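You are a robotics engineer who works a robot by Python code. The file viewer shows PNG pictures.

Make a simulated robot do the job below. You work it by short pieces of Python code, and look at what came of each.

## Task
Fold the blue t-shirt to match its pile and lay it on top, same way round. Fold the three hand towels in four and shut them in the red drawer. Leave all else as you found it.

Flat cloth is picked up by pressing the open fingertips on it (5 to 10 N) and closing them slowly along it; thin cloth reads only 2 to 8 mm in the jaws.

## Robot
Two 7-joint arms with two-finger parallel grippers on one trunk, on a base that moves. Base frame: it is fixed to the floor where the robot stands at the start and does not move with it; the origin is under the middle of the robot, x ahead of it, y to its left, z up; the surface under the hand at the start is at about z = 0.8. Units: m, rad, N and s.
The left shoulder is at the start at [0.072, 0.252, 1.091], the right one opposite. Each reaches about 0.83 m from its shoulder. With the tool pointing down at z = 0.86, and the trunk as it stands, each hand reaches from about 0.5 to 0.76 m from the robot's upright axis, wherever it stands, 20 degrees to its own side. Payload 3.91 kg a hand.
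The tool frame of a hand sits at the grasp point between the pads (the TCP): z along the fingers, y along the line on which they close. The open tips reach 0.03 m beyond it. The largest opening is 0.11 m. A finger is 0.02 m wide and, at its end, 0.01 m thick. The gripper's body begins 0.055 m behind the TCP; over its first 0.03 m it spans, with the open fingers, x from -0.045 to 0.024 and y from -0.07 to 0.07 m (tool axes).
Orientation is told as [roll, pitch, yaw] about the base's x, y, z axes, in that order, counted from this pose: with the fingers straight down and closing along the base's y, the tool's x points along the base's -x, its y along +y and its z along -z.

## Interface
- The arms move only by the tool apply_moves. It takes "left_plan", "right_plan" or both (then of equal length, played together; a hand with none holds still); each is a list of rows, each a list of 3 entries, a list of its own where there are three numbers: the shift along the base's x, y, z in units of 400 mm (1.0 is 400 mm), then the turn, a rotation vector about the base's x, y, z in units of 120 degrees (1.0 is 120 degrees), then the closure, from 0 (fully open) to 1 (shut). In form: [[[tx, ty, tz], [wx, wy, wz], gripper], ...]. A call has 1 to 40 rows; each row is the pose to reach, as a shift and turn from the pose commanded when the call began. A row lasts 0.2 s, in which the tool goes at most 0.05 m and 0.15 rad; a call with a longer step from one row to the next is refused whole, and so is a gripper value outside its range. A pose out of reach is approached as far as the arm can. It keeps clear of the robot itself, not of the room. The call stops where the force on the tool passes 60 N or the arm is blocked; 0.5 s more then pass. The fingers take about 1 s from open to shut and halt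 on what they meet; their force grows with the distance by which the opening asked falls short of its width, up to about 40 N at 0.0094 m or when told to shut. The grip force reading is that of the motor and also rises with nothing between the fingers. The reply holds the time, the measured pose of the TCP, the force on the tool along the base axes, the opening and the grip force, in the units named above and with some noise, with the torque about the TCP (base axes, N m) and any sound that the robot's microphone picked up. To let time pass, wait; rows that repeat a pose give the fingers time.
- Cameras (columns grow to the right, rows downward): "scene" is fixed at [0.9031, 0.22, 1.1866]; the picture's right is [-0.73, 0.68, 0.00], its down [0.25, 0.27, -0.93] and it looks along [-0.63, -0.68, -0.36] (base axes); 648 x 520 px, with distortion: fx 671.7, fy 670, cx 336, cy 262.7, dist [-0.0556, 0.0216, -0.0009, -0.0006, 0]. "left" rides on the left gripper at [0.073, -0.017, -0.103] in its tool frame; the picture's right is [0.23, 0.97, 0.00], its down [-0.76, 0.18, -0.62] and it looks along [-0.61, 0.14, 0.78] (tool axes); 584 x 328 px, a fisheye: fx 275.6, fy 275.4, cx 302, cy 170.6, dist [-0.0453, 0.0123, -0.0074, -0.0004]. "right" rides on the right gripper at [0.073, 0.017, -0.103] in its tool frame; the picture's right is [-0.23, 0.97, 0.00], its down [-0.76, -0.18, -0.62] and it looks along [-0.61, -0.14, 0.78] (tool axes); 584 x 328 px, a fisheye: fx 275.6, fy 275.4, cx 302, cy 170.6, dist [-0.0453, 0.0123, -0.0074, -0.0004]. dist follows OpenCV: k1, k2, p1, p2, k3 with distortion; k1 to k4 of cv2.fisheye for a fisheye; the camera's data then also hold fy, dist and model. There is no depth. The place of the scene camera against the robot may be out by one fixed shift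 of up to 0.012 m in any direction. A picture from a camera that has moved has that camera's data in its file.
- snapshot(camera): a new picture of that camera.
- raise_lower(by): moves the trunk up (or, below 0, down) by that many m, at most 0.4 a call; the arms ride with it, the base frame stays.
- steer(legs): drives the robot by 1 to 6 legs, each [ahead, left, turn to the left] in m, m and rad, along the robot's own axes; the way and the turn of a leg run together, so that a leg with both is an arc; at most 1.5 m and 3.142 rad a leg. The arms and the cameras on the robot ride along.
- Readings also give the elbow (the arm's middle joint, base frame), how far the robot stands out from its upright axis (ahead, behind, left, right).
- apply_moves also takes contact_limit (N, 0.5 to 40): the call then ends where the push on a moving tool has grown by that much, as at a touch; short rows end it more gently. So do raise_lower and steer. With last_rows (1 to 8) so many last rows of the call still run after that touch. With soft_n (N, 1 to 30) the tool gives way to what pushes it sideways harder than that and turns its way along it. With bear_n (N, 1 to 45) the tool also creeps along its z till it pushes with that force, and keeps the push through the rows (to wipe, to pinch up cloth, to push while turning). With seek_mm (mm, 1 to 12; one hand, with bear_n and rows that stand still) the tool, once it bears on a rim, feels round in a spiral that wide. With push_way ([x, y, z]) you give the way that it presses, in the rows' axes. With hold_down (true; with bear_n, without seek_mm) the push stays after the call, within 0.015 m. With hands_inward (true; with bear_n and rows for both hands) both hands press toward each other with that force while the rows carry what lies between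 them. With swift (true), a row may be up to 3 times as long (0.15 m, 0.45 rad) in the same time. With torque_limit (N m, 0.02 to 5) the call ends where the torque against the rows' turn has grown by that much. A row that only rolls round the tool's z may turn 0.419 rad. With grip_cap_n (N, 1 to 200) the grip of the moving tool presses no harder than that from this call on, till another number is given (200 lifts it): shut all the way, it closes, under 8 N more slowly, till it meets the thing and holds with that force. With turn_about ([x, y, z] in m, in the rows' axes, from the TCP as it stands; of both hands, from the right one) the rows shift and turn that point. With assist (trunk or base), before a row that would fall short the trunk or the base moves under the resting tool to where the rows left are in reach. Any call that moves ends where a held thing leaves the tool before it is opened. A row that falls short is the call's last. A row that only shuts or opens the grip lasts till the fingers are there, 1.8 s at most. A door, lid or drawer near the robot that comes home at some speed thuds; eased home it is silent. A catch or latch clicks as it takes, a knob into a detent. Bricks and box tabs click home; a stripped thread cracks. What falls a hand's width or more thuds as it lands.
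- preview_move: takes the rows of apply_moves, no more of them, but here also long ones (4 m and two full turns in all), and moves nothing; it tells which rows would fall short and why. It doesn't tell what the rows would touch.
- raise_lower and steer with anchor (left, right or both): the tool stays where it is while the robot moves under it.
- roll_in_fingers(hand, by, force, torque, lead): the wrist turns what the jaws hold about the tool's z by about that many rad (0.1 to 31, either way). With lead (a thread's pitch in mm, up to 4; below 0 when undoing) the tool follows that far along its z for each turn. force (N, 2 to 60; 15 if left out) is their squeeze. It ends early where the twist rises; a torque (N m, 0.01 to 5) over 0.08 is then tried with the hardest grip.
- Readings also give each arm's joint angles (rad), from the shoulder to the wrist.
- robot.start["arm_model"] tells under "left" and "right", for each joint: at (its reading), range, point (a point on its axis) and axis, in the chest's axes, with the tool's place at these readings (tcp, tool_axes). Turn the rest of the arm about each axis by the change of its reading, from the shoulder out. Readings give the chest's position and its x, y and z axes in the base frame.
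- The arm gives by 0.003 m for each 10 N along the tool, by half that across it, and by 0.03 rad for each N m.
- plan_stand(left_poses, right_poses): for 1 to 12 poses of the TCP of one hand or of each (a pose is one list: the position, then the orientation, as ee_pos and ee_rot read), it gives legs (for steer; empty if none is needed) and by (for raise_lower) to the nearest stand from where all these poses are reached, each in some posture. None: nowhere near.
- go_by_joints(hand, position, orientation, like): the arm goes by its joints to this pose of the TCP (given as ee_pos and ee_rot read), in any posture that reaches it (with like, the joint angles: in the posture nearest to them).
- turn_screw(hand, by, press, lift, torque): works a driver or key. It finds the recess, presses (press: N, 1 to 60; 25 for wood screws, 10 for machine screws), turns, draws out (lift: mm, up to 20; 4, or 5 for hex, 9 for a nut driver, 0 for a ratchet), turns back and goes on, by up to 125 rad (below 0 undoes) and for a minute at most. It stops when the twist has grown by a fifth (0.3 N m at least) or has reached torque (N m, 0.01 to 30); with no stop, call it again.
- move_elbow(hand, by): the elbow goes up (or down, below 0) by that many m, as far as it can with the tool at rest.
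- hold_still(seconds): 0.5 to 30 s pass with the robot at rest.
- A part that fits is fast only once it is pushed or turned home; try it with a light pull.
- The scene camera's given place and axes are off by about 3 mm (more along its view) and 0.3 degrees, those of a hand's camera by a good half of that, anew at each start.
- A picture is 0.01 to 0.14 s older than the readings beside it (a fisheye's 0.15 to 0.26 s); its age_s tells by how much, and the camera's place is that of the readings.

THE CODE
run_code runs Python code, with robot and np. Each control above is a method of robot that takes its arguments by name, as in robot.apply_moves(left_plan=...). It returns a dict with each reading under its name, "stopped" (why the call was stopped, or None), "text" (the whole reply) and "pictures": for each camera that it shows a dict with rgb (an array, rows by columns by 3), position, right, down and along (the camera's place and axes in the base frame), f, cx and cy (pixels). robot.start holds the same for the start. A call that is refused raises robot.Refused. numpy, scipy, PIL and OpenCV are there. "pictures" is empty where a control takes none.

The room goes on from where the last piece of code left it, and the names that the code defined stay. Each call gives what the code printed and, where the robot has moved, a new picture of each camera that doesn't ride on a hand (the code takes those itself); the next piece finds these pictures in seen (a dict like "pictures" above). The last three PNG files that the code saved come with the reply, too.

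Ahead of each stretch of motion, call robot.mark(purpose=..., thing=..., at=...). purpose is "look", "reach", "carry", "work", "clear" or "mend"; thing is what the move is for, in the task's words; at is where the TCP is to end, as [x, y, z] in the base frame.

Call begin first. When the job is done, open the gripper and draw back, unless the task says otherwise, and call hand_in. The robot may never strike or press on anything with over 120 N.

Request:
begin()

```text
The code runs in /workdir/runs/start0.
clock: 0.0
left_ee_pos: [0.4331, -0.0398, 0.9363]
left_ee_rot: [0.0, -0.007, 0.004]
left_force: [0.0, 0.0, 0.0]
left_moment: [0.0, 0.0, 0.0]
left_grip_width: 0.1099
left_finger_force: 0.1
left_joint angles: [2.1, 0.131, -1.463, 1.717, 1.578, -1.677, 1.59]
left_elbow: [0.4061, 0.266, 1.093]
right_ee_pos: [0.3008, -0.4398, 1.0308]
right_ee_rot: [0.002, -0.009, -0.006]
right_force: [0.0, 0.0, 0.0]
right_moment: [0.0, 0.0, 0.0]
right_grip_width: 0.1099
right_finger_force: 0.0
right_joint angles: [-0.941, 1.438, 1.962, 2.283, 1.89, -1.934, 0.641]
right_elbow: [0.055, -0.5859, 1.1]
trunk travel left (down, up): [-0.355, 0.16]
robot x, y, heading: [-0.001, -0.0006, 0.001]
stands out: [0.49, 0.3, 0.32, 0.65]
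chest position: [0.0551, -0.0001, 1.1007]
chest axes: [[0.8623, 0.0, -0.5064], [0.0, 1.0, 0.0], [0.5064, 0.0, 0.8623]]
at 0 s; pictures: scene
```

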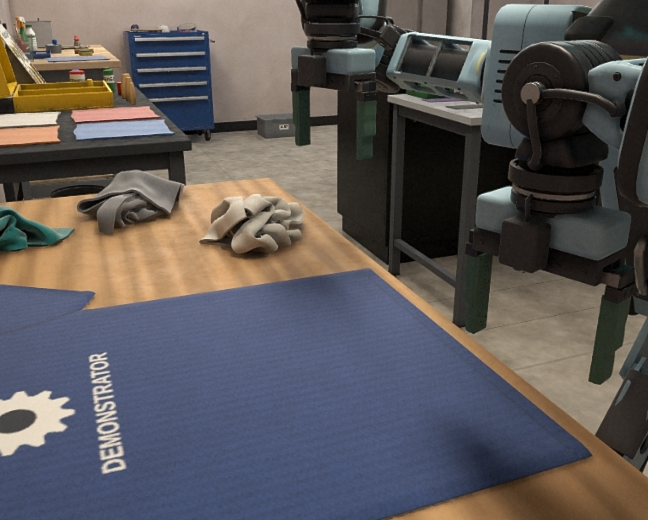

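```python
from PIL import Image
import cv2, json
print(robot.start.keys())
print({k:v for k,v in robot.start.items() if k not in ('pictures','text')})
def save(p,name,scale=2):
    im=Image.fromarray(p['rgb']); im=im.resize((int(im.width*scale),int(im.height*scale)),Image.LANCZOS); im.save(name)
P={}
for c in ['scene','left','right']:
    r=robot.snapshot(camera=c); p=r['pictures'][c]; P[c]=p
    print(c,{k:v for k,v in p.items() if k!='rgb'})
    save(p,c+'.png')
```

```text
dict_keys(['stopped', 'text', 'clock', 'left_ee_pos', 'left_ee_rot', 'left_force', 'left_moment', 'left_grip_width', 'left_finger_force', 'left_joint angles', 'left_elbow', 'right_ee_pos', 'right_ee_rot', 'right_force', 'right_moment', 'right_grip_width', 'right_finger_force', 'right_joint angles', 'right_elbow', 'trunk travel left (down, up)', 'robot x, y, heading', 'stands out', 'chest position', 'chest axes', 'pictures', 'arm_model'])
{'stopped': None, 'clock': 0.0, 'left_ee_pos': [0.4331, -0.0398, 0.9363], 'left_ee_rot': [0.0, -0.007, 0.004], 'left_force': [0.0, 0.0, 0.0], 'left_moment': [0.0, 0.0, 0.0], 'left_grip_width': 0.1099, 'left_finger_force': 0.1, 'left_joint angles': [2.1, 0.131, -1.463, 1.717, 1.578, -1.677, 1.59], 'left_elbow': [0.4061, 0.266, 1.093], 'right_ee_pos': [0.3008, -0.4398, 1.0308], 'right_ee_rot': [0.002, -0.009, -0.006], 'right_force': [0.0, 0.0, 0.0], 'right_moment': [0.0, 0.0, 0.0], 'right_grip_width': 0.1099, 'right_finger_force': 0.0, 'right_joint angles': [-0.941, 1.438, 1.962, 2.283, 1.89, -1.934, 0.641], 'right_elbow': [0.055, -0.5859, 1.1], 'trunk travel left (down, up)': [-0.355, 0.16], 'robot x, y, heading': [-0.001, -0.0006, 0.001], 'stands out': [0.49, 0.3, 0.32, 0.65], 'chest position': [0.0551, -0.0001, 1.1007], 'chest axes': [[0.8623, 0.0, -0.5064], [0.0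, 1.0, 0.0], [0.5064, 0.0, 0.8623]], 'arm_model': {'left': {'at': [2.09981, 0.1309, -1.46328, 1.71688, 1.57708, -1.67761, 1.58947], 'range': [[-1.15192, 2.96706], [-0.40143, 2.56563], [-2.56563, 2.56563], [0.03491, 2.51327], [-2.86234, 2.86234], [-2.00713, 2.00713], [-3.00197, 3.00197]], 'point': [[0.02, 0.182, 0.0], [0.02, 0.252, 0.0], [0.1055, 0.265, 0.05], [0.3066, 0.2659, 0.1713], [0.3256, 0.1677, 0.195], [0.3116, -0.04, 0.2125], [0.3398, -0.04, 0.1653]], 'axis': [[0.0, -1.0, 0.0], [-0.5046, 0.0, 0.8633], [-0.8559, -0.1306, -0.5003], [0.5138, -0.1064, -0.8513], [0.0672, 0.9942, -0.0837], [-0.8585, 0.0149, -0.5126], [-0.5126, -0.0003, 0.8586]], 'slides': [False, False, False, False, False, False, False], 'tcp': [0.409, -0.0399, 0.0494], 'tool_axes': [[-0.8586, -0.0037, -0.5126], [-0.0033, 1.0, -0.0017], [0.5126, 0.0003, -0.8586]]}, 'right': {'at': [-0.94108, 1.43798, 1.96123, 2.28307, 1.88967, -1.93452, 0.64141], 'range': [[-1.15192, 2.96706], [-0.40143, 2.56563], [-2.56563, 2.56563], [0.03491, 2.51327], [-2.86234, 2.86234], [-2.00713, 2.00713], [-3.00197, 3.00197]], 'point': [[0.02, -0.182, 0.0], [0.02, -0.252, 0.0], [0.0093, -0.351, -0.0078], [-0.0001, -0.5855, -0.0005], [0.0529, -0.5559, 0.0824], [0.1492, -0.4399, 0.227], [0.1775, -0.4399, 0.1798]], 'axis': [[0.0, -1.0, 0.0], [-0.5889, 0.0, 0.8082], [-0.107, -0.9912, -0.078], [-0.8494, 0.0504, 0.5253], [0.4611, 0.5551, 0.6923], [0.5101, -0.8042, 0.3051], [0.5146, 0.0011, -0.8574]], 'slides': [False, False, False, False, False, False, False], 'tcp': [0.247, -0.4397, 0.0641], 'tool_axes': [[-0.8574, 0.0048, -0.5146], [0.0036, 1.0, 0.0034], [0.5146, 0.0011, -0.8574]]}}}
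scene {'position': array([0.9031, 0.22  , 1.1866]), 'right': array([-0.7342,  0.679 ,  0.    ]), 'down': array([ 0.2458,  0.2658, -0.9322]), 'along': array([-0.6329, -0.6844, -0.362 ]), 'f': 671.7, 'cx': 336.0, 'cy': 262.7, 'fy': 670.0, 'dist': array([-0.0556,  0.0216, -0.0009, -0.0006,  0.    ]), 'model': 'radial', 'age_s': 0.021}
left {'position': array([ 0.3602, -0.0577,  1.0396]), 'right': array([-2.324e-01,  9.726e-01, -6.000e-04]), 'down': array([0.7557, 0.181 , 0.6294]), 'along': array([ 0.6123,  0.1459, -0.777 ]), 'f': 275.6, 'cx': 302.0, 'cy': 170.6, 'fy': 275.4, 'dist': array([-0.0453,  0.0123, -0.0074, -0.0004]), 'model': 'fisheye', 'age_s': 0.219}
right {'position': array([ 0.2278, -0.4217,  1.1335]), 'right': array([0.2303, 0.9731, 0.0042]), 'down': array([ 0.7547, -0.1812,  0.6305]), 'along': array([ 0.6143, -0.1421, -0.7761]), 'f': 275.6, 'cx': 302.0, 'cy': 170.6, 'fy': 275.4, 'dist': array([-0.0453,  0.0123, -0.0074, -0.0004]), 'model': 'fisheye', 'age_s': 0.205}
at 0 s; pictures: scene.png, left.png, right.png
```

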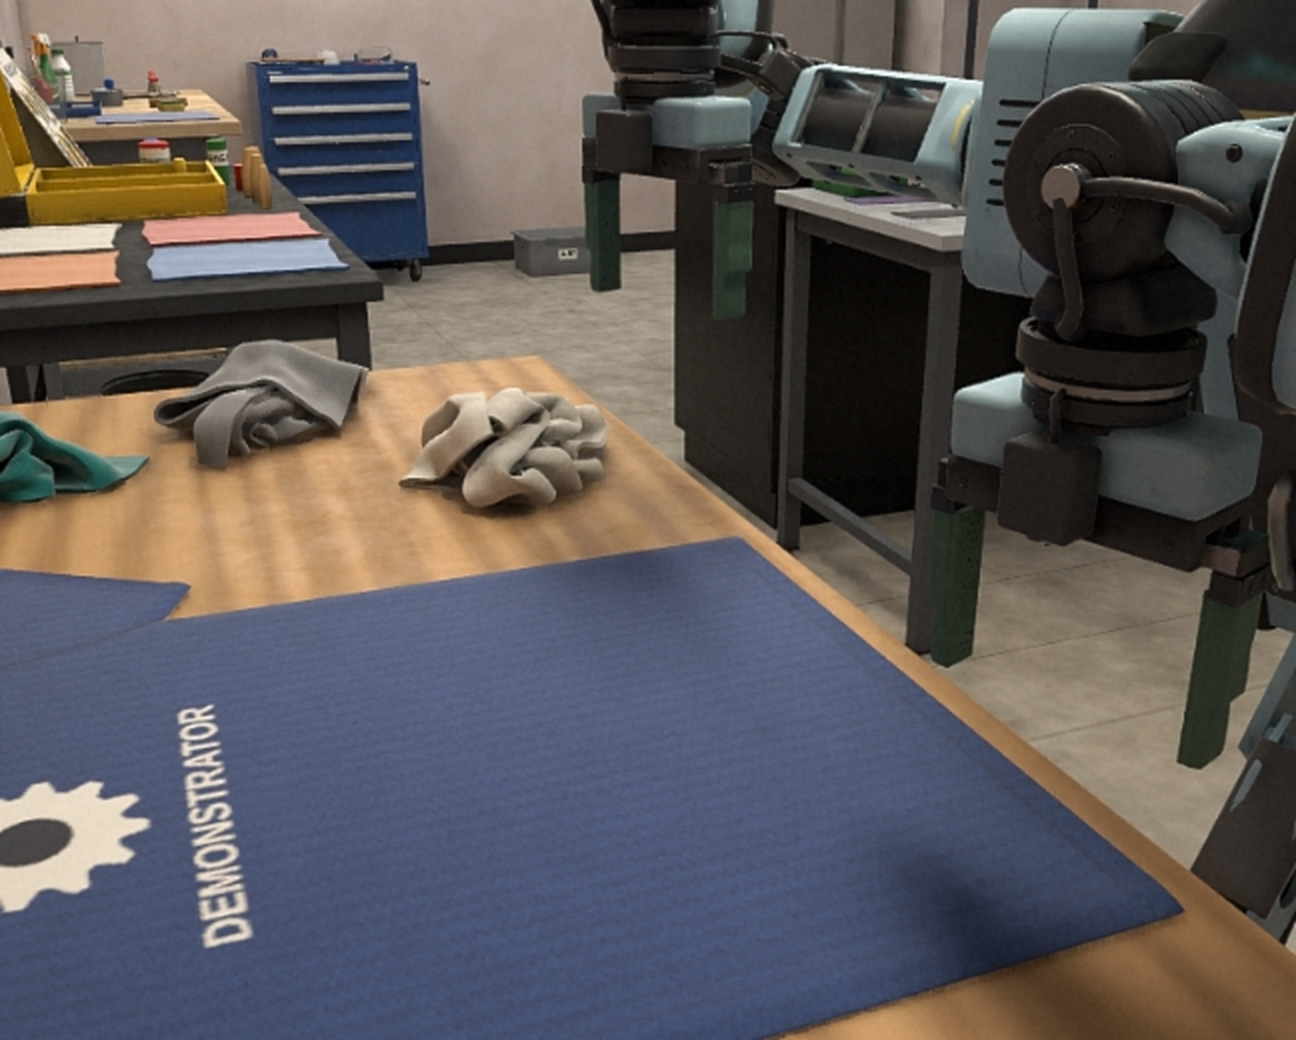

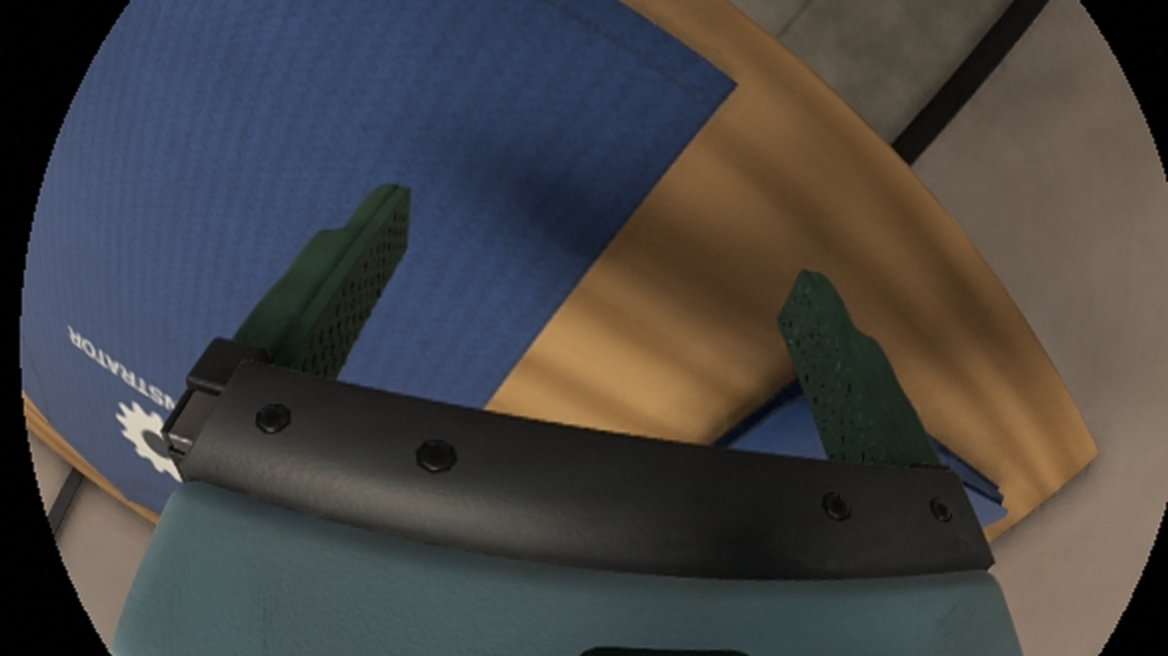

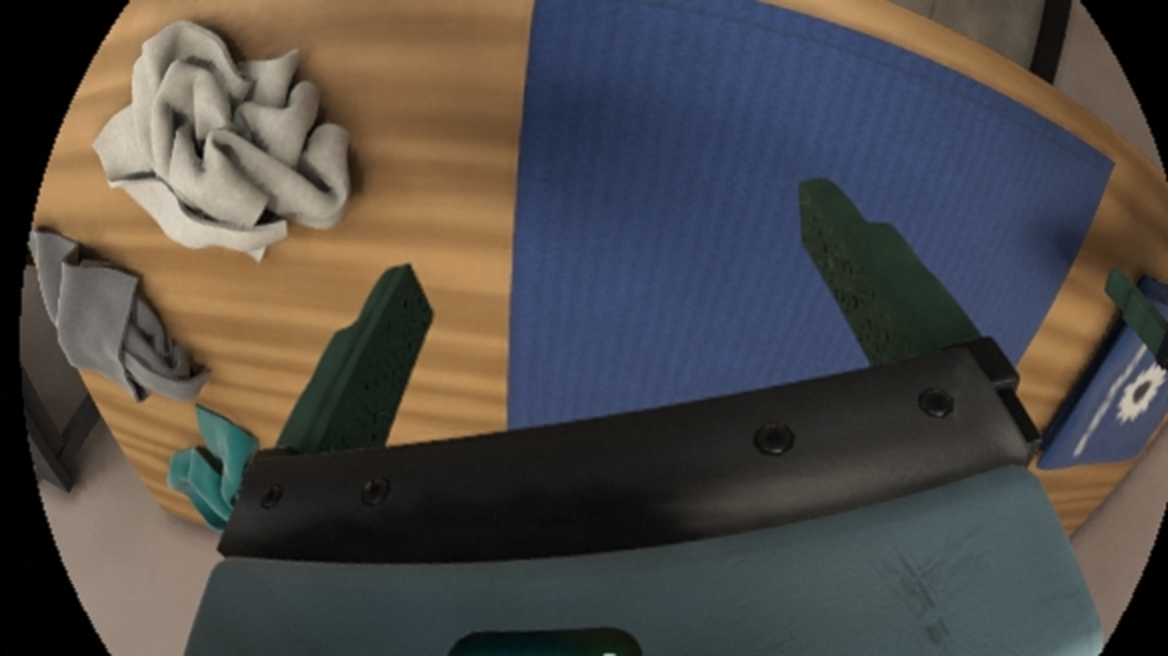

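```python
from scipy.spatial.transform import Rotation as Rot
def proj(p,X):
    X=np.asarray(X,float); sh=X.shape[:-1]; X=X.reshape(-1,3)-p['position']
    x=X@p['right']; y=X@p['down']; z=X@p['along']; d=p['dist']
    if p['model']=='fisheye':
        r=np.hypot(x,y)+1e-12; th=np.arctan2(r,z)
        td=th*(1+d[0]*th**2+d[1]*th**4+d[2]*th**6+d[3]*th**8)
        u=p['f']*td*x/r+p['cx']; v=p['fy']*td*y/r+p['cy']; bad=th>1.35
    else:
        zz=np.where(z>1e-3,z,1e-3); a=x/zz;b=y/zz;r2=a*a+b*b
        k=1+d[0]*r2+d[1]*r2**2+d[4]*r2**3
        u=p['f']*(a*k+2*d[2]*a*b+d[3]*(r2+2*a*a))+p['cx']; v=p['fy']*(b*k+d[2]*(r2+2*b*b)+2*d[3]*a*b)+p['cy']; bad=(z<1e-3)|(r2>1)
    u=np.where(bad,-1000,u);v=np.where(bad,-1000,v)
    return np.stack([u,v],-1).reshape(*sh,2)
def ray(p,u,v):
    K=np.array([[p['f'],0,p['cx']],[0,p['fy'],p['cy']],[0,0,1.]])
    if p['model']=='fisheye':
        a=(u-p['cx'])/p['f'];b=(v-p['cy'])/p['fy'];td=np.hypot(a,b)+1e-12;th=td;d=p['dist']
        for i in range(30):
            f=th*(1+d[0]*th**2+d[1]*th**4+d[2]*th**6+d[3]*th**8)-td
            th-=f/(1+3*d[0]*th**2+5*d[1]*th**4+7*d[2]*th**6+9*d[3]*th**8)
        c=np.array([np.sin(th)*a/td,np.sin(th)*b/td,np.cos(th)])
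    else:
        a,b=cv2.undistortPoints(np.array([[[u,v]]],float),K,p['dist'])[0,0]; c=np.array([a,b,1.])
    w=c[0]*p['right']+c[1]*p['down']+c[2]*p['along']; return w/np.linalg.norm(w)
def hit(p,u,v,z=0.8):
    w=ray(p,u,v); return p['position']+w*(z-p['position'][2])/w[2]
def tri(obs):
    A=np.zeros((3,3));b=np.zeros(3)
    for p,u,v in obs:
        w=ray(p,u,v);M=np.eye(3)-np.outer(w,w);A+=M;b+=M@p['position']
    X=np.linalg.solve(A,b)
    return X,[round(float(np.linalg.norm(np.cross(X-p['position'],ray(p,u,v)))),4) for p,u,v in obs]
def ortho(p,xr,yr,z=0.8,res=0.0015,name=None,grid=0.1):
    # picture: up = +x, left = +y
    xs=np.arange(xr[1],xr[0],-res); ys=np.arange(yr[1],yr[0],-res)
    X=np.stack([*np.meshgrid(xs,ys,indexing='ij'),np.full((len(xs),len(ys)),z)],-1)
    uv=proj(p,X).astype(np.float32)
    im=cv2.remap(p['rgb'],uv[...,0],uv[...,1],cv2.INTER_CUBIC)
    raw=im.copy()
    if grid:
        ov=im.copy()
        for x in np.arange(np.ceil(xr[0]/grid)*grid,xr[1],grid):
            i=int(round((xr[1]-x)/res)); cv2.line(ov,(0,i),(im.shape[1],i),(255,255,0),1)
        for y in np.arange(np.ceil(yr[0]/grid)*grid,yr[1],grid):
            j=int(round((yr[1]-y)/res)); cv2.line(ov,(j,0),(j,im.shape[0]),(255,255,0),1)
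        im=cv2.addWeighted(ov,0.3,im,0.7,0)
        for x in np.arange(np.ceil(xr[0]/grid)*grid,xr[1],grid):
            i=int(round((xr[1]-x)/res)); cv2.putText(im,'%.2f'%x,(2,i-2),0,0.42,(255,255,255),1,cv2.LINE_AA)
        for y in np.arange(np.ceil(yr[0]/grid)*grid,yr[1],grid):
            j=int(round((yr[1]-y)/res)); cv2.putText(im,'%.2f'%y,(j+2,12),0,0.42,(255,255,255),1,cv2.LINE_AA)
    if name: Image.fromarray(im).save(name)
    return im if grid else raw
for c in P: ortho(P[c],(0.1,1.3),(-1.1,0.7),name='o_'+c+'.png')
print(tri([(P['scene'],592,455),(P['left'],368.5,42),(P['right'],557,82)]))
print(hit(P['scene'],592,455),hit(P['left'],368.5,42),hit(P['right'],557,82))
```

```text
(array([0.39365784, 0.01065176, 0.80485459]), [0.0014, 0.0018, 0.0013])
[0.38724333 0.00947278 0.8       ] [0.39362502 0.01031862 0.8       ] [0.39749958 0.01838948 0.8       ]
at 0 s; pictures: o_scene.png, o_left.png, o_right.png
```

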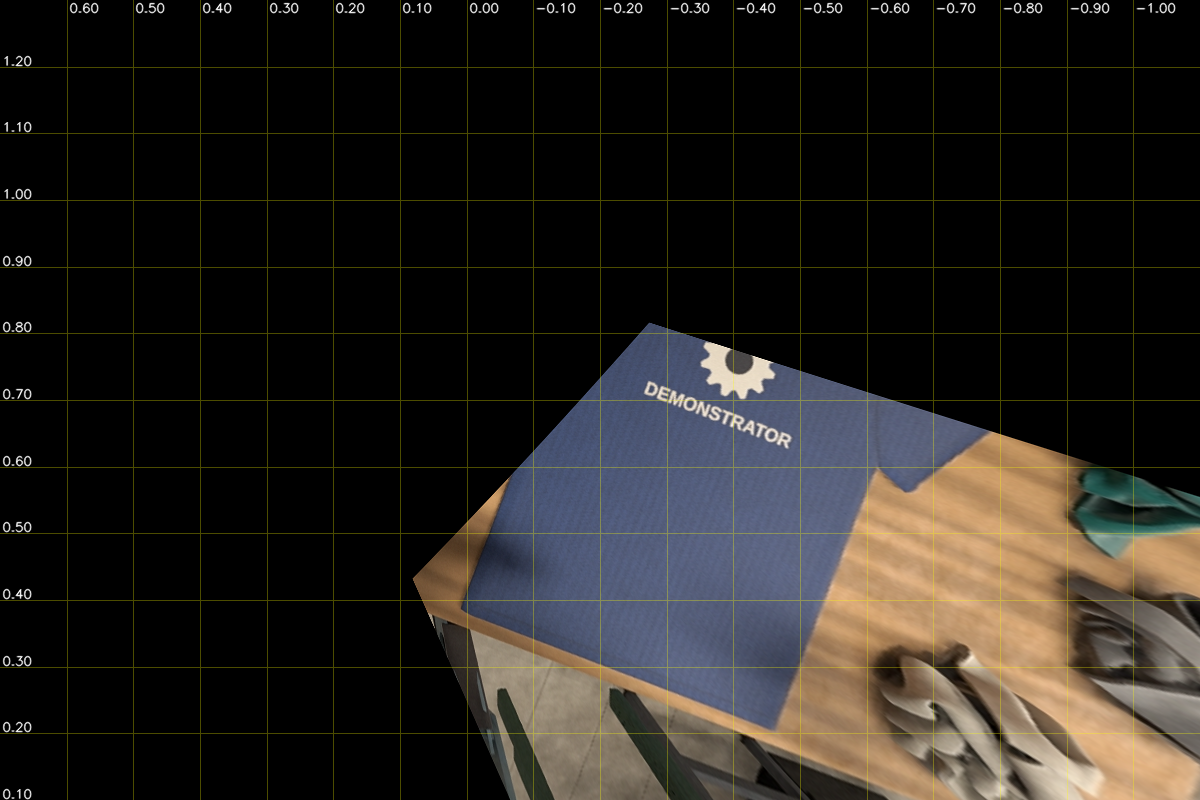

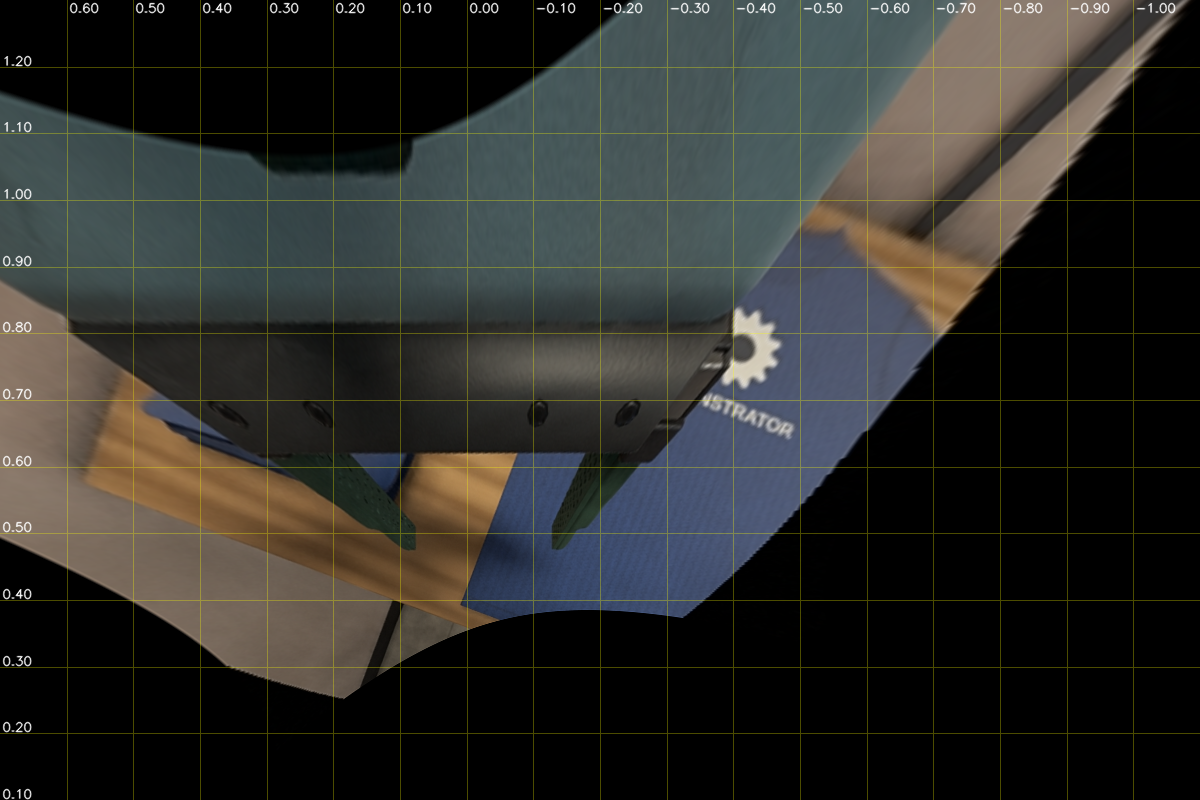

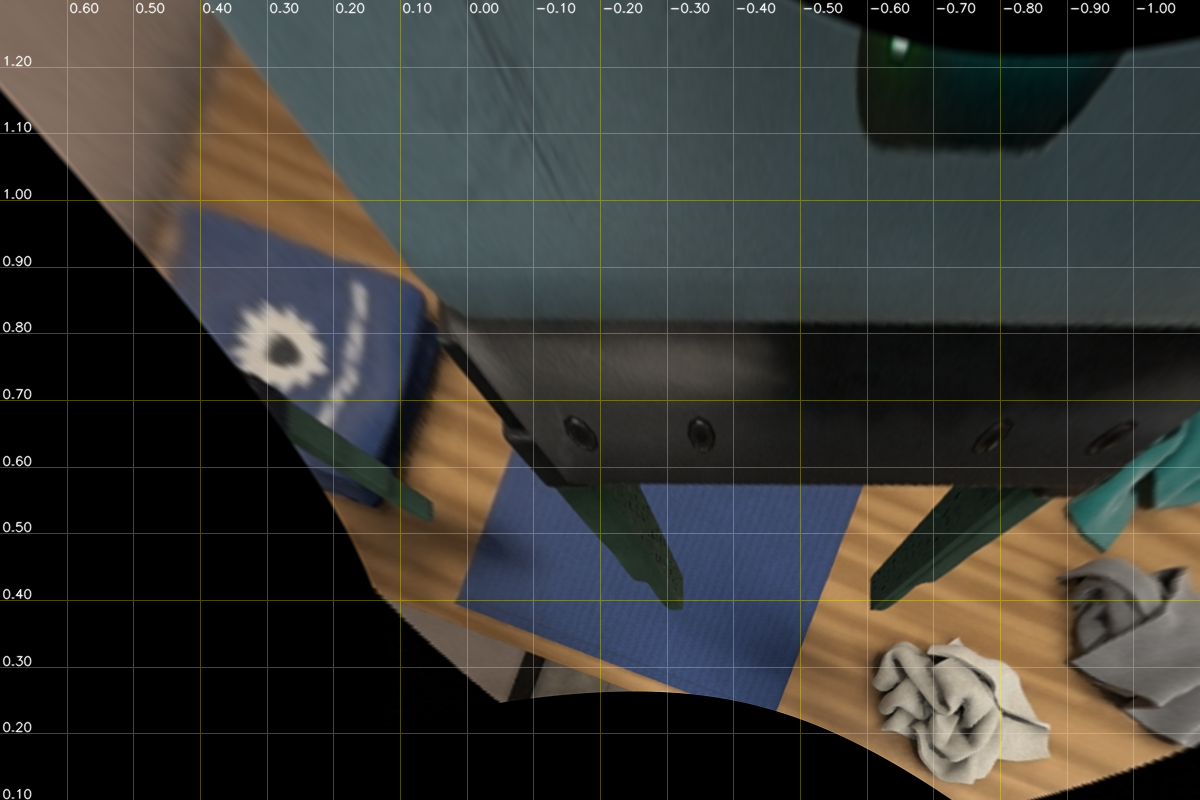

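```python
import time
A=np.radians(-20.5)
print(hit(P['scene'],592,455,0.803),hit(P['scene'],369,268,0.803),hit(P['scene'],269,178,0.8),hit(P['scene'],648,478,0.8),hit(P['left'],548.5,226,0.8))
a=hit(P['scene'],269,178,0.8); b=hit(P['scene'],648,478,0.8); print(np.degrees(np.arctan2(*(b-a)[[1,0]]))-90)
r=robot.preview_move(left_plan=[[[0.1,0.4,0.8],[0,0,0],0]],right_plan=[[[0.3,0.2,0.55],[0,0,0],0]])
print(r)
print(robot.plan_stand(left_poses=[[0.9,0.15,0.83,0,0,0]],right_poses=[[0.9,-0.15,0.83,0,0,0]]))
print(robot.plan_stand(left_poses=[[0.8,0.15,0.83,0,0,0]],right_poses=[[0.8,-0.15,0.83,0,0,0]]))
print(robot.plan_stand(left_poses=[[1.0,0.15,0.83,0,0,0]],right_poses=[[1.0,-0.15,0.83,0,0,0]]))
```

```text
[0.39124636 0.01110646 0.803     ] [ 0.2103831  -0.45391559  0.803     ] [-0.03263792 -1.02483692  0.8       ] [0.38174163 0.05982945 0.8       ] [0.57633704 0.57137003 0.8       ]
-20.90856258495228
{'stopped': None, 'text': 'right hand would fall short: row 1 (row 1: joint 1, 6 at its end (1 is at the shoulder); short by 0.226 m and 0.0 rad; another posture of the arm reaches the last pose; with assist the robot looks for a place from which the rows are in reach)', 'right hand would fall short': 'row 1 (row 1: joint 1, 6 at its end (1 is at the shoulder); short by 0.226 m and 0.0 rad; another posture of the arm reaches the last pose; with assist the robot looks for a place from which the rows are in reach)', 'pictures': {}}
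{'stopped': None, 'text': 'legs: [[0.375, 0.225, 0.0], [0.0, 0.0, -0.262]]\nby: 0.0', 'legs': [[0.375, 0.225, 0.0], [0.0, 0.0, -0.262]], 'by': 0.0, 'pictures': {}}
{'stopped': None, 'text': 'legs: [[0.225, 0.0, 0.0]]\nby: 0.0', 'legs': [[0.225, 0.0, 0.0]], 'by': 0.0, 'pictures': {}}
{'stopped': None, 'text': 'legs: None\nby: None', 'legs': None, 'by': None, 'pictures': {}}
at 0 s; pictures: scene
```

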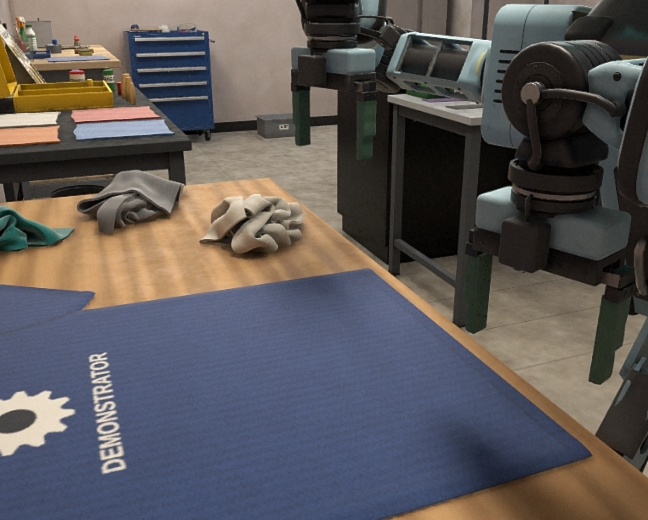

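```python
from scipy.spatial.transform import Slerp
from scipy.interpolate import PchipInterpolator, CubicSpline
from scipy.optimize import least_squares
A=np.radians(-20.9)
RT=Rot.from_euler('z',A)
def W(p): return RT.apply(np.asarray(p,float))      # table -> base
def T(p): return RT.inv().apply(np.asarray(p,float))
R0=Rot.from_matrix(np.diag([-1.,1,-1]))
def ori(yaw=0,pitch=0,roll=0):   # degrees, table frame; returns turn from the reference pose (base frame)
    return RT*Rot.from_euler('xyz',np.radians([roll,pitch,yaw]))
S=dict(robot.start)
def upd(r):
    for k,v in r.items():
        if k not in('pictures','text'): S[k]=v
    return r
def pose(h): return np.array(S[h+'_ee_pos']),Rot.from_euler('xyz',S[h+'_ee_rot'])
def show(r=None):
    if r is not None and r.get('stopped'): print('STOPPED:',r['stopped'])
    if r is not None:
        for k in r:
            if k not in robot.start and k not in('pictures',): print('  ',k,':',r[k])
    for h in('left','right'):
        p,R=pose(h)
        print(h,'T',T(p).round(4),'rpy',np.degrees((RT.inv()*R).as_euler('xyz')).round(1),'F',T(S[h+'_force']).round(1),'w',S[h+'_grip_width'],'gf',S[h+'_finger_force'],'q',np.round(S[h+'_joint angles'],2))
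    b=S['robot x, y, heading']; print('base T',T([b[0],b[1],0])[:2].round(3),'hd',round(np.degrees(b[2]-A),1),'chest',T(S['chest position']).round(3),'t',S['clock'])
AM=robot.start['arm_model']
def fk(h,q,cp=None,cR=None,full=False):
    m=AM[h]; R=np.eye(3); t=np.zeros(3); pts=[];axs=[]
    for i in range(7):
        p=np.array(m['point'][i]);a=np.array(m['axis'][i]);a=a/np.linalg.norm(a)
        pts.append(R@p+t);axs.append(R@a)
        Ri=cv2.Rodrigues(a*(q[i]-m['at'][i]))[0]
        t=t+R@(p-Ri@p);R=R@Ri
    tcp=R@np.array(m['tcp'])+t; Rt=R@np.array(m['tool_axes']).T
    if cp is None: cp=np.array(S['chest position']);cR=np.array(S['chest axes']).T
    if full: return cp+cR@tcp,cR@Rt,cp+np.array(pts)@cR.T,np.array(axs)@cR.T
    return cp+cR@tcp,cR@Rt
def ik(h,p,R,q0,cp=None,cR=None,it=60,marg=0.03):
    lim=np.array(AM[h]['range']);q=np.array(q0,float);Rt=(R*R0).as_matrix()
    for k in range(it):
        x,Rx,pts,axs=fk(h,q,cp,cR,True)
        e=np.r_[p-x,0.25*cv2.Rodrigues(Rt@Rx.T)[0].ravel()]
        if np.linalg.norm(e)<3e-4:break
        J=np.vstack([np.cross(axs,x-pts).T,0.25*axs.T])
        w=np.ones(7)
        for _ in range(3):
            Jw=J*w; dq=w*(Jw.T@np.linalg.solve(Jw@Jw.T+2e-4*np.eye(6),e))
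            bad=((q>=lim[:,1]-marg-1e-6)&(dq>0))|((q<=lim[:,0]+marg+1e-6)&(dq<0))
            if not bad.any():break
            w[bad]=0
        dq*=min(1,0.25/(np.abs(dq).max()+1e-9))
        q=np.clip(q+dq,lim[:,0]+marg,lim[:,1]-marg)
    return q,np.linalg.norm(e)
def anyik(h,p,R,cp=None,cR=None,n=12):
    lim=np.array(AM[h]['range']);rng=np.random.default_rng(0);best=(None,9)
    for i in range(n):
        q0=np.array(S[h+'_joint angles']) if i==0 else rng.uniform(lim[:,0],lim[:,1])*0.7
        q,e=ik(h,p,R,q0,cp,cR)
        if e<best[1]:best=(q,e)
        if e<1e-3:break
    return best
for h in('left','right'):
    print(fk(h,S[h+'_joint angles'])[0],S[h+'_ee_pos'])
G={'left':0.0,'right':0.0}
def path(h,wps,n):
    # wps: list of (pos in table frame, Rot, grip) ; n: rows at which each is reached (cumulative); smooth interpolation
    p0,r0=pose(h)
    ts=np.r_[0,n]; ps=np.array([p0]+[W(w[0]) for w in wps]); rs=[r0]+[w[1] for w in wps]; gs=[G[h]]+[w[2] for w in wps]
    tt=np.arange(1,ts[-1]+1)
    pp=PchipInterpolator(ts,ps,axis=0)(tt) if len(ts)>2 else ps[0]+np.outer(tt/ts[-1],ps[1]-ps[0])
    rr=Slerp(ts,Rot.concatenate(rs))(tt); gg=np.interp(tt,ts,gs)
    return [(pp[i],rr[i],gg[i]) for i in range(len(tt))]
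def torows(h,pth):
    p0,r0=pose(h)
    return [[((p-p0)/0.4).tolist(),((r*r0.inv()).as_rotvec()/np.radians(120)).tolist(),float(np.clip(g,0,1))] for p,r,g in pth]
def maxstep(h,pth):
    p0,r0=pose(h);m=0
    for p,r,g in pth:
        m=max(m,np.linalg.norm(p-p0)/0.05,(r*r0.inv()).magnitude()/0.15);p0,r0=p,r
    return m
def plan(L=None,R=None,speed=0.9,n=None):
    # choose row counts from the lengths of the legs
    W_={h:w for h,w in(('left',L),('right',R)) if w}
    k=len(list(W_.values())[0])
    if n is None:
        seg=np.zeros(k)
        for h,w in W_.items():
            p0,r0=pose(h)
            for i,(p,r,g) in enumerate(w):
                seg[i]=max(seg[i],np.linalg.norm(W(p)-p0)/0.05,(r*r0.inv()).magnitude()/0.15,0.3);p0,r0=W(p),r
        f=1/speed
        while True:
            c=np.cumsum(seg*f);c=c*np.ceil(c[-1])/c[-1];c[-1]=round(c[-1])
            pt={h:path(h,w,c) for h,w in W_.items()}
            if max(maxstep(h,pt[h]) for h in pt)<0.98:break
            f*=1.04
    else: pt={h:path(h,w,np.cumsum(n)) for h,w in W_.items()}
    return pt
def prev(pt):
    N=len(list(pt.values())[0]); idx=np.unique(np.linspace(0,N-1,min(N,40)).round().astype(int))
    r=robot.preview_move(**{h+'_plan':[torows(h,pt[h])[i] for i in idx] for h in pt}); print('preview(%d rows):'%N,r['text']); return r
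def run(pt,**kw):
    N=len(list(pt.values())[0]); parts=int(np.ceil(N/40)); b=np.linspace(0,N,parts+1).round().astype(int)
    for i in range(parts):
        r=upd(robot.apply_moves(**{h+'_plan':torows(h,pt[h][b[i]:b[i+1]]) for h in pt},**kw))
        for h in pt:G[h]=float(pt[h][b[i+1]-1][2])
        if r['stopped']:break
    show(r);return r
def snap(c,name=None,scale=2):
    p=robot.snapshot(camera=c)['pictures'][c];P[c]=p;HIST.append((c,S['clock'],p))
    if name:save(p,name,scale)
    return p
HIST=[(c,0,P[c]) for c in P]
def tortho(p,ur,vr,z=0.803,res=0.001,name=None,grid=0.05,lab=0.1):
    us=np.arange(ur[1],ur[0],-res); vs=np.arange(vr[1],vr[0],-res)
    X=np.stack([*np.meshgrid(us,vs,indexing='ij'),np.full((len(us),len(vs)),z)],-1)
    uv=proj(p,X@RT.as_matrix().T).astype(np.float32)
    im=cv2.remap(p['rgb'],uv[...,0],uv[...,1],cv2.INTER_CUBIC)
    if grid:
        ov=im.copy()
        gu=np.arange(np.ceil(ur[0]/grid-1e-6),ur[1]/grid)*grid; gv=np.arange(np.ceil(vr[0]/grid-1e-6),vr[1]/grid)*grid
        for x in gu: i=int(round((ur[1]-x)/res)); cv2.line(ov,(0,i),(im.shape[1],i),(255,255,0),1)
        for y in gv: j=int(round((vr[1]-y)/res)); cv2.line(ov,(j,0),(j,im.shape[0]),(255,255,0),1)
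        im=cv2.addWeighted(ov,0.18,im,0.82,0)
        for x in gu:
            if abs(x/lab-round(x/lab))<1e-3: i=int(round((ur[1]-x)/res)); cv2.putText(im,'%.2f'%x,(2,i-2),0,0.42,(255,255,255),1,cv2.LINE_AA)
        for y in gv:
            if abs(y/lab-round(y/lab))<1e-3: j=int(round((vr[1]-y)/res)); cv2.putText(im,'%.2f'%y,(j+2,12),0,0.42,(255,255,255),1,cv2.LINE_AA)
    if name: Image.fromarray(im).save(name)
    return im
show()
for zz in (1.1,1.15):
  pt=plan(L=[([0.48,0.33,zz],ori(0,-8),0)],R=[([0.52,-0.30,zz],ori(0,-20),0)]); prev(pt)
import importlib.util as iu, os
print([m for m in ('numba','matplotlib','torch','mujoco','skimage') if iu.find_spec(m)], os.cpu_count())
```

```text
[ 0.43265117 -0.04012279  0.93634127] [0.4331, -0.0398, 0.9363]
[ 0.30065426 -0.43971097  1.03111076] [0.3008, -0.4398, 1.0308]
left T [0.4188 0.1173 0.9363] rpy [ 0.  -0.4 21.1] F [0. 0. 0.] w 0.1099 gf 0.1 q [ 2.1   0.13 -1.46  1.72  1.58 -1.68  1.59]
right T [ 0.4379 -0.3036  1.0308] rpy [ 0.1 -0.5 20.6] F [0. 0. 0.] w 0.1099 gf 0.0 q [-0.94  1.44  1.96  2.28  1.89 -1.93  0.64]
base T [-0.001 -0.001] hd 21.0 chest [0.052 0.02  1.101] t 0.0
preview(7 rows): every row is in reach
preview(7 rows): every row is in reach
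['mujoco'] 2
at 0 s; pictures: scene
```

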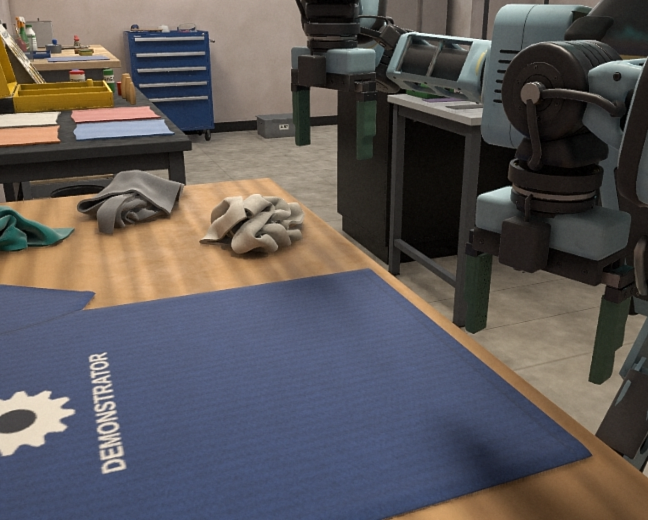

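```python
pt=plan(L=[([0.48,0.33,1.14],ori(0,-8),0)],R=[([0.52,-0.30,1.14],ori(0,-20),0)])
robot.mark(purpose='look',thing='blue t-shirt and its pile',at=W([0.48,0.33,1.14]).tolist())
run(pt)
snap('left','left.png');snap('right','right.png')
a=tortho(P['left'],(0.3,1.2),(-0.7,0.85),res=0.0013);b=tortho(P['right'],(0.3,1.2),(-1.1,0.45),res=0.0013)
Image.fromarray(np.vstack([a,b[:,:a.shape[1]]])).save('o.png')
```

```text
left joints allow a turn about the tool's z of : [3.491, -2.443]
   right joints allow a turn about the tool's z of : [2.094, -3.84]
left T [0.4796 0.3299 1.1396] rpy [ 0.1 -7.9  0.1] F [-0.1 -0.3 -0.3] w 0.1099 gf 0.0 q [ 2.5   0.45 -1.46  1.36  1.8  -1.8   0.6 ]
right T [ 0.5199 -0.3001  1.1403] rpy [ -0.1 -20.   -0.2] F [0.  0.2 0. ] w 0.1099 gf 0.0 q [-0.59  1.66  1.89  2.05  1.68 -2.02  0.92]
base T [-0.001 -0.001] hd 21.0 chest [0.052 0.019 1.1  ] t 2.1
at 2 s; pictures: scene, left.png, right.png, o.png
```

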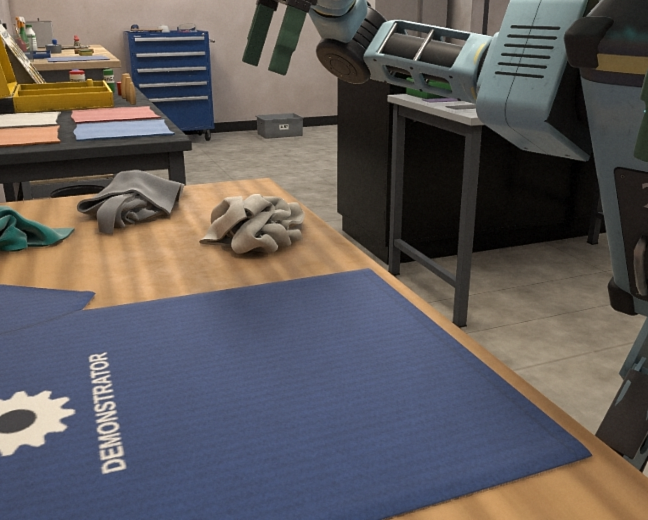

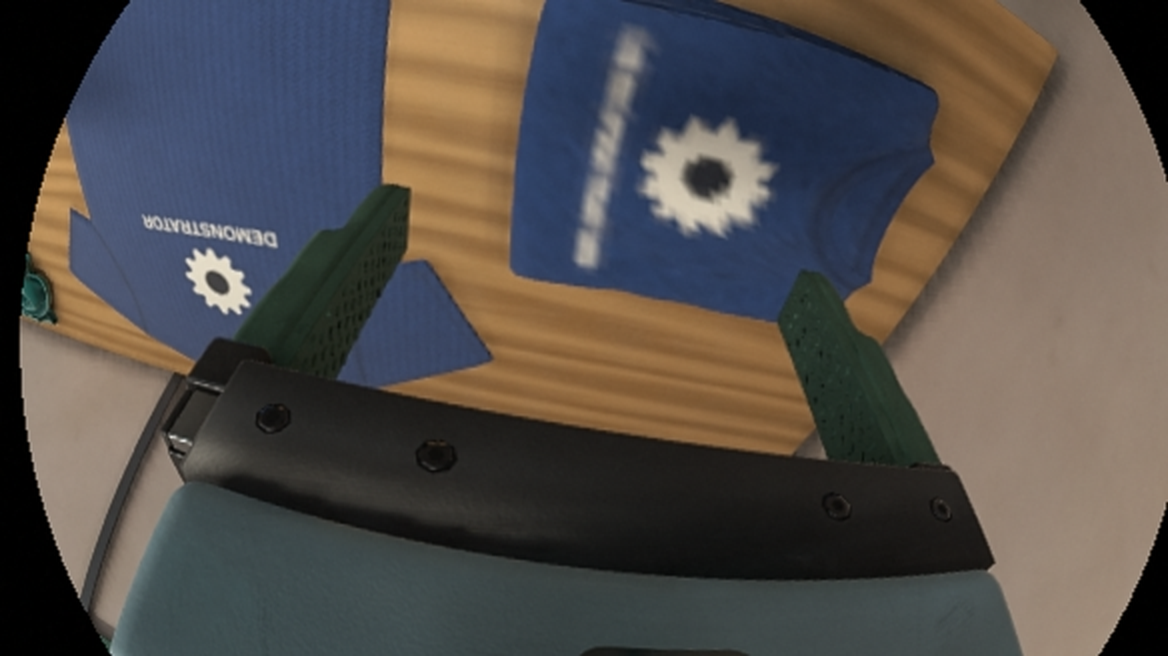

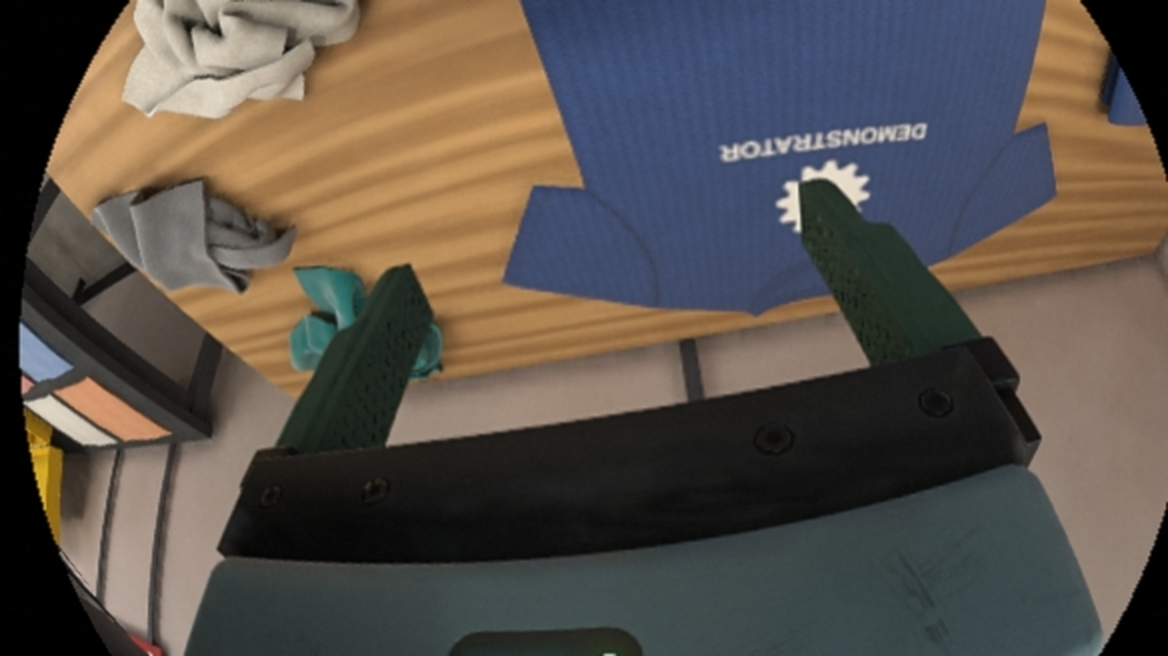

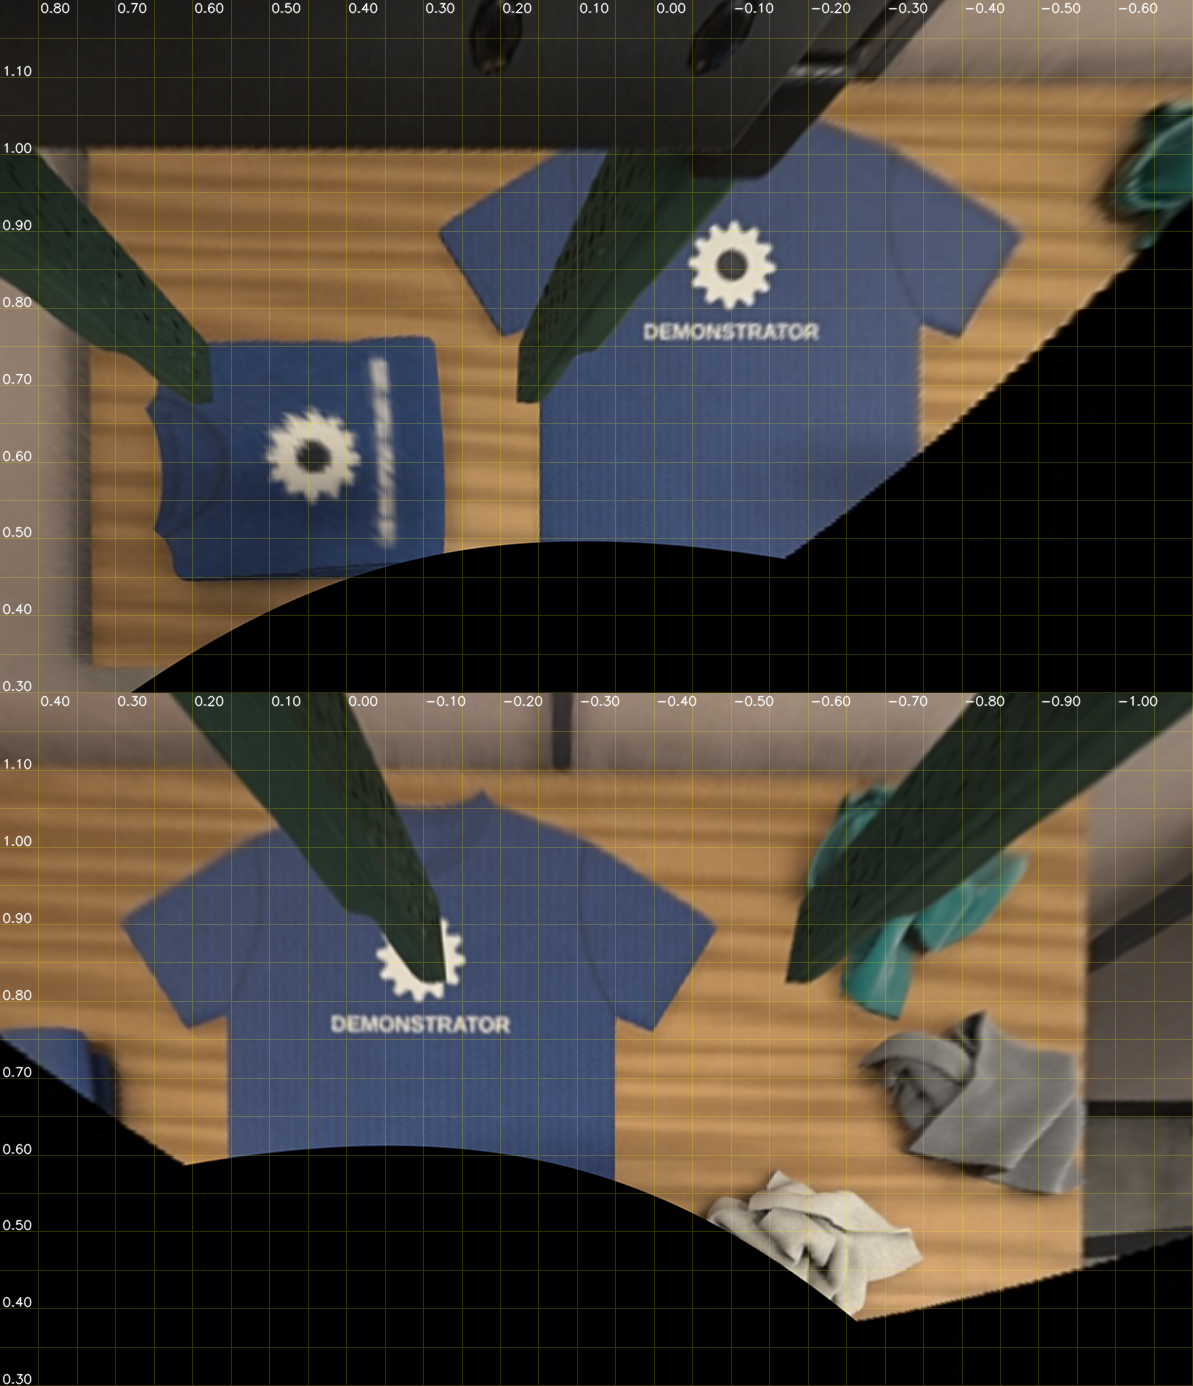

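```python
r0=HIST[2][2]; l0=HIST[1][2]; l1=P['left']; r1=P['right']
def crop(p,x0,y0,x1,y1,s=6,name=None):
    im=Image.fromarray(p['rgb'][y0:y1,x0:x1]).resize(((x1-x0)*s,(y1-y0)*s),Image.BICUBIC)
    if name: im.save(name)
    return np.array(im)
X,e=tri([(r0,570,196),(l1,353.5,87.5)]);print(T(X),e)
zt=X[2]
a=tortho(l1,(0.38,0.82),(0.22,0.74),z=zt,res=0.0007)
b=tortho(r0,(0.38,0.82),(0.22,0.74),z=zt,res=0.0007)
Image.fromarray(np.hstack([a,b])).save('o.png')
g=lambda im:(255*(im/255.)**0.6).astype(np.uint8)
Image.fromarray(np.vstack([g(crop(l0,340,170,520,290,6)),g(crop(l1,300,0,480,80,6))])).save('c.png')
Image.fromarray(g(crop(r1,0,200,140,328,7))).save('d.png')
```

```text
[0.59020806 0.4317559  0.83945376] [0.0036, 0.0036]
at 2 s; pictures: o.png, c.png, d.png
```

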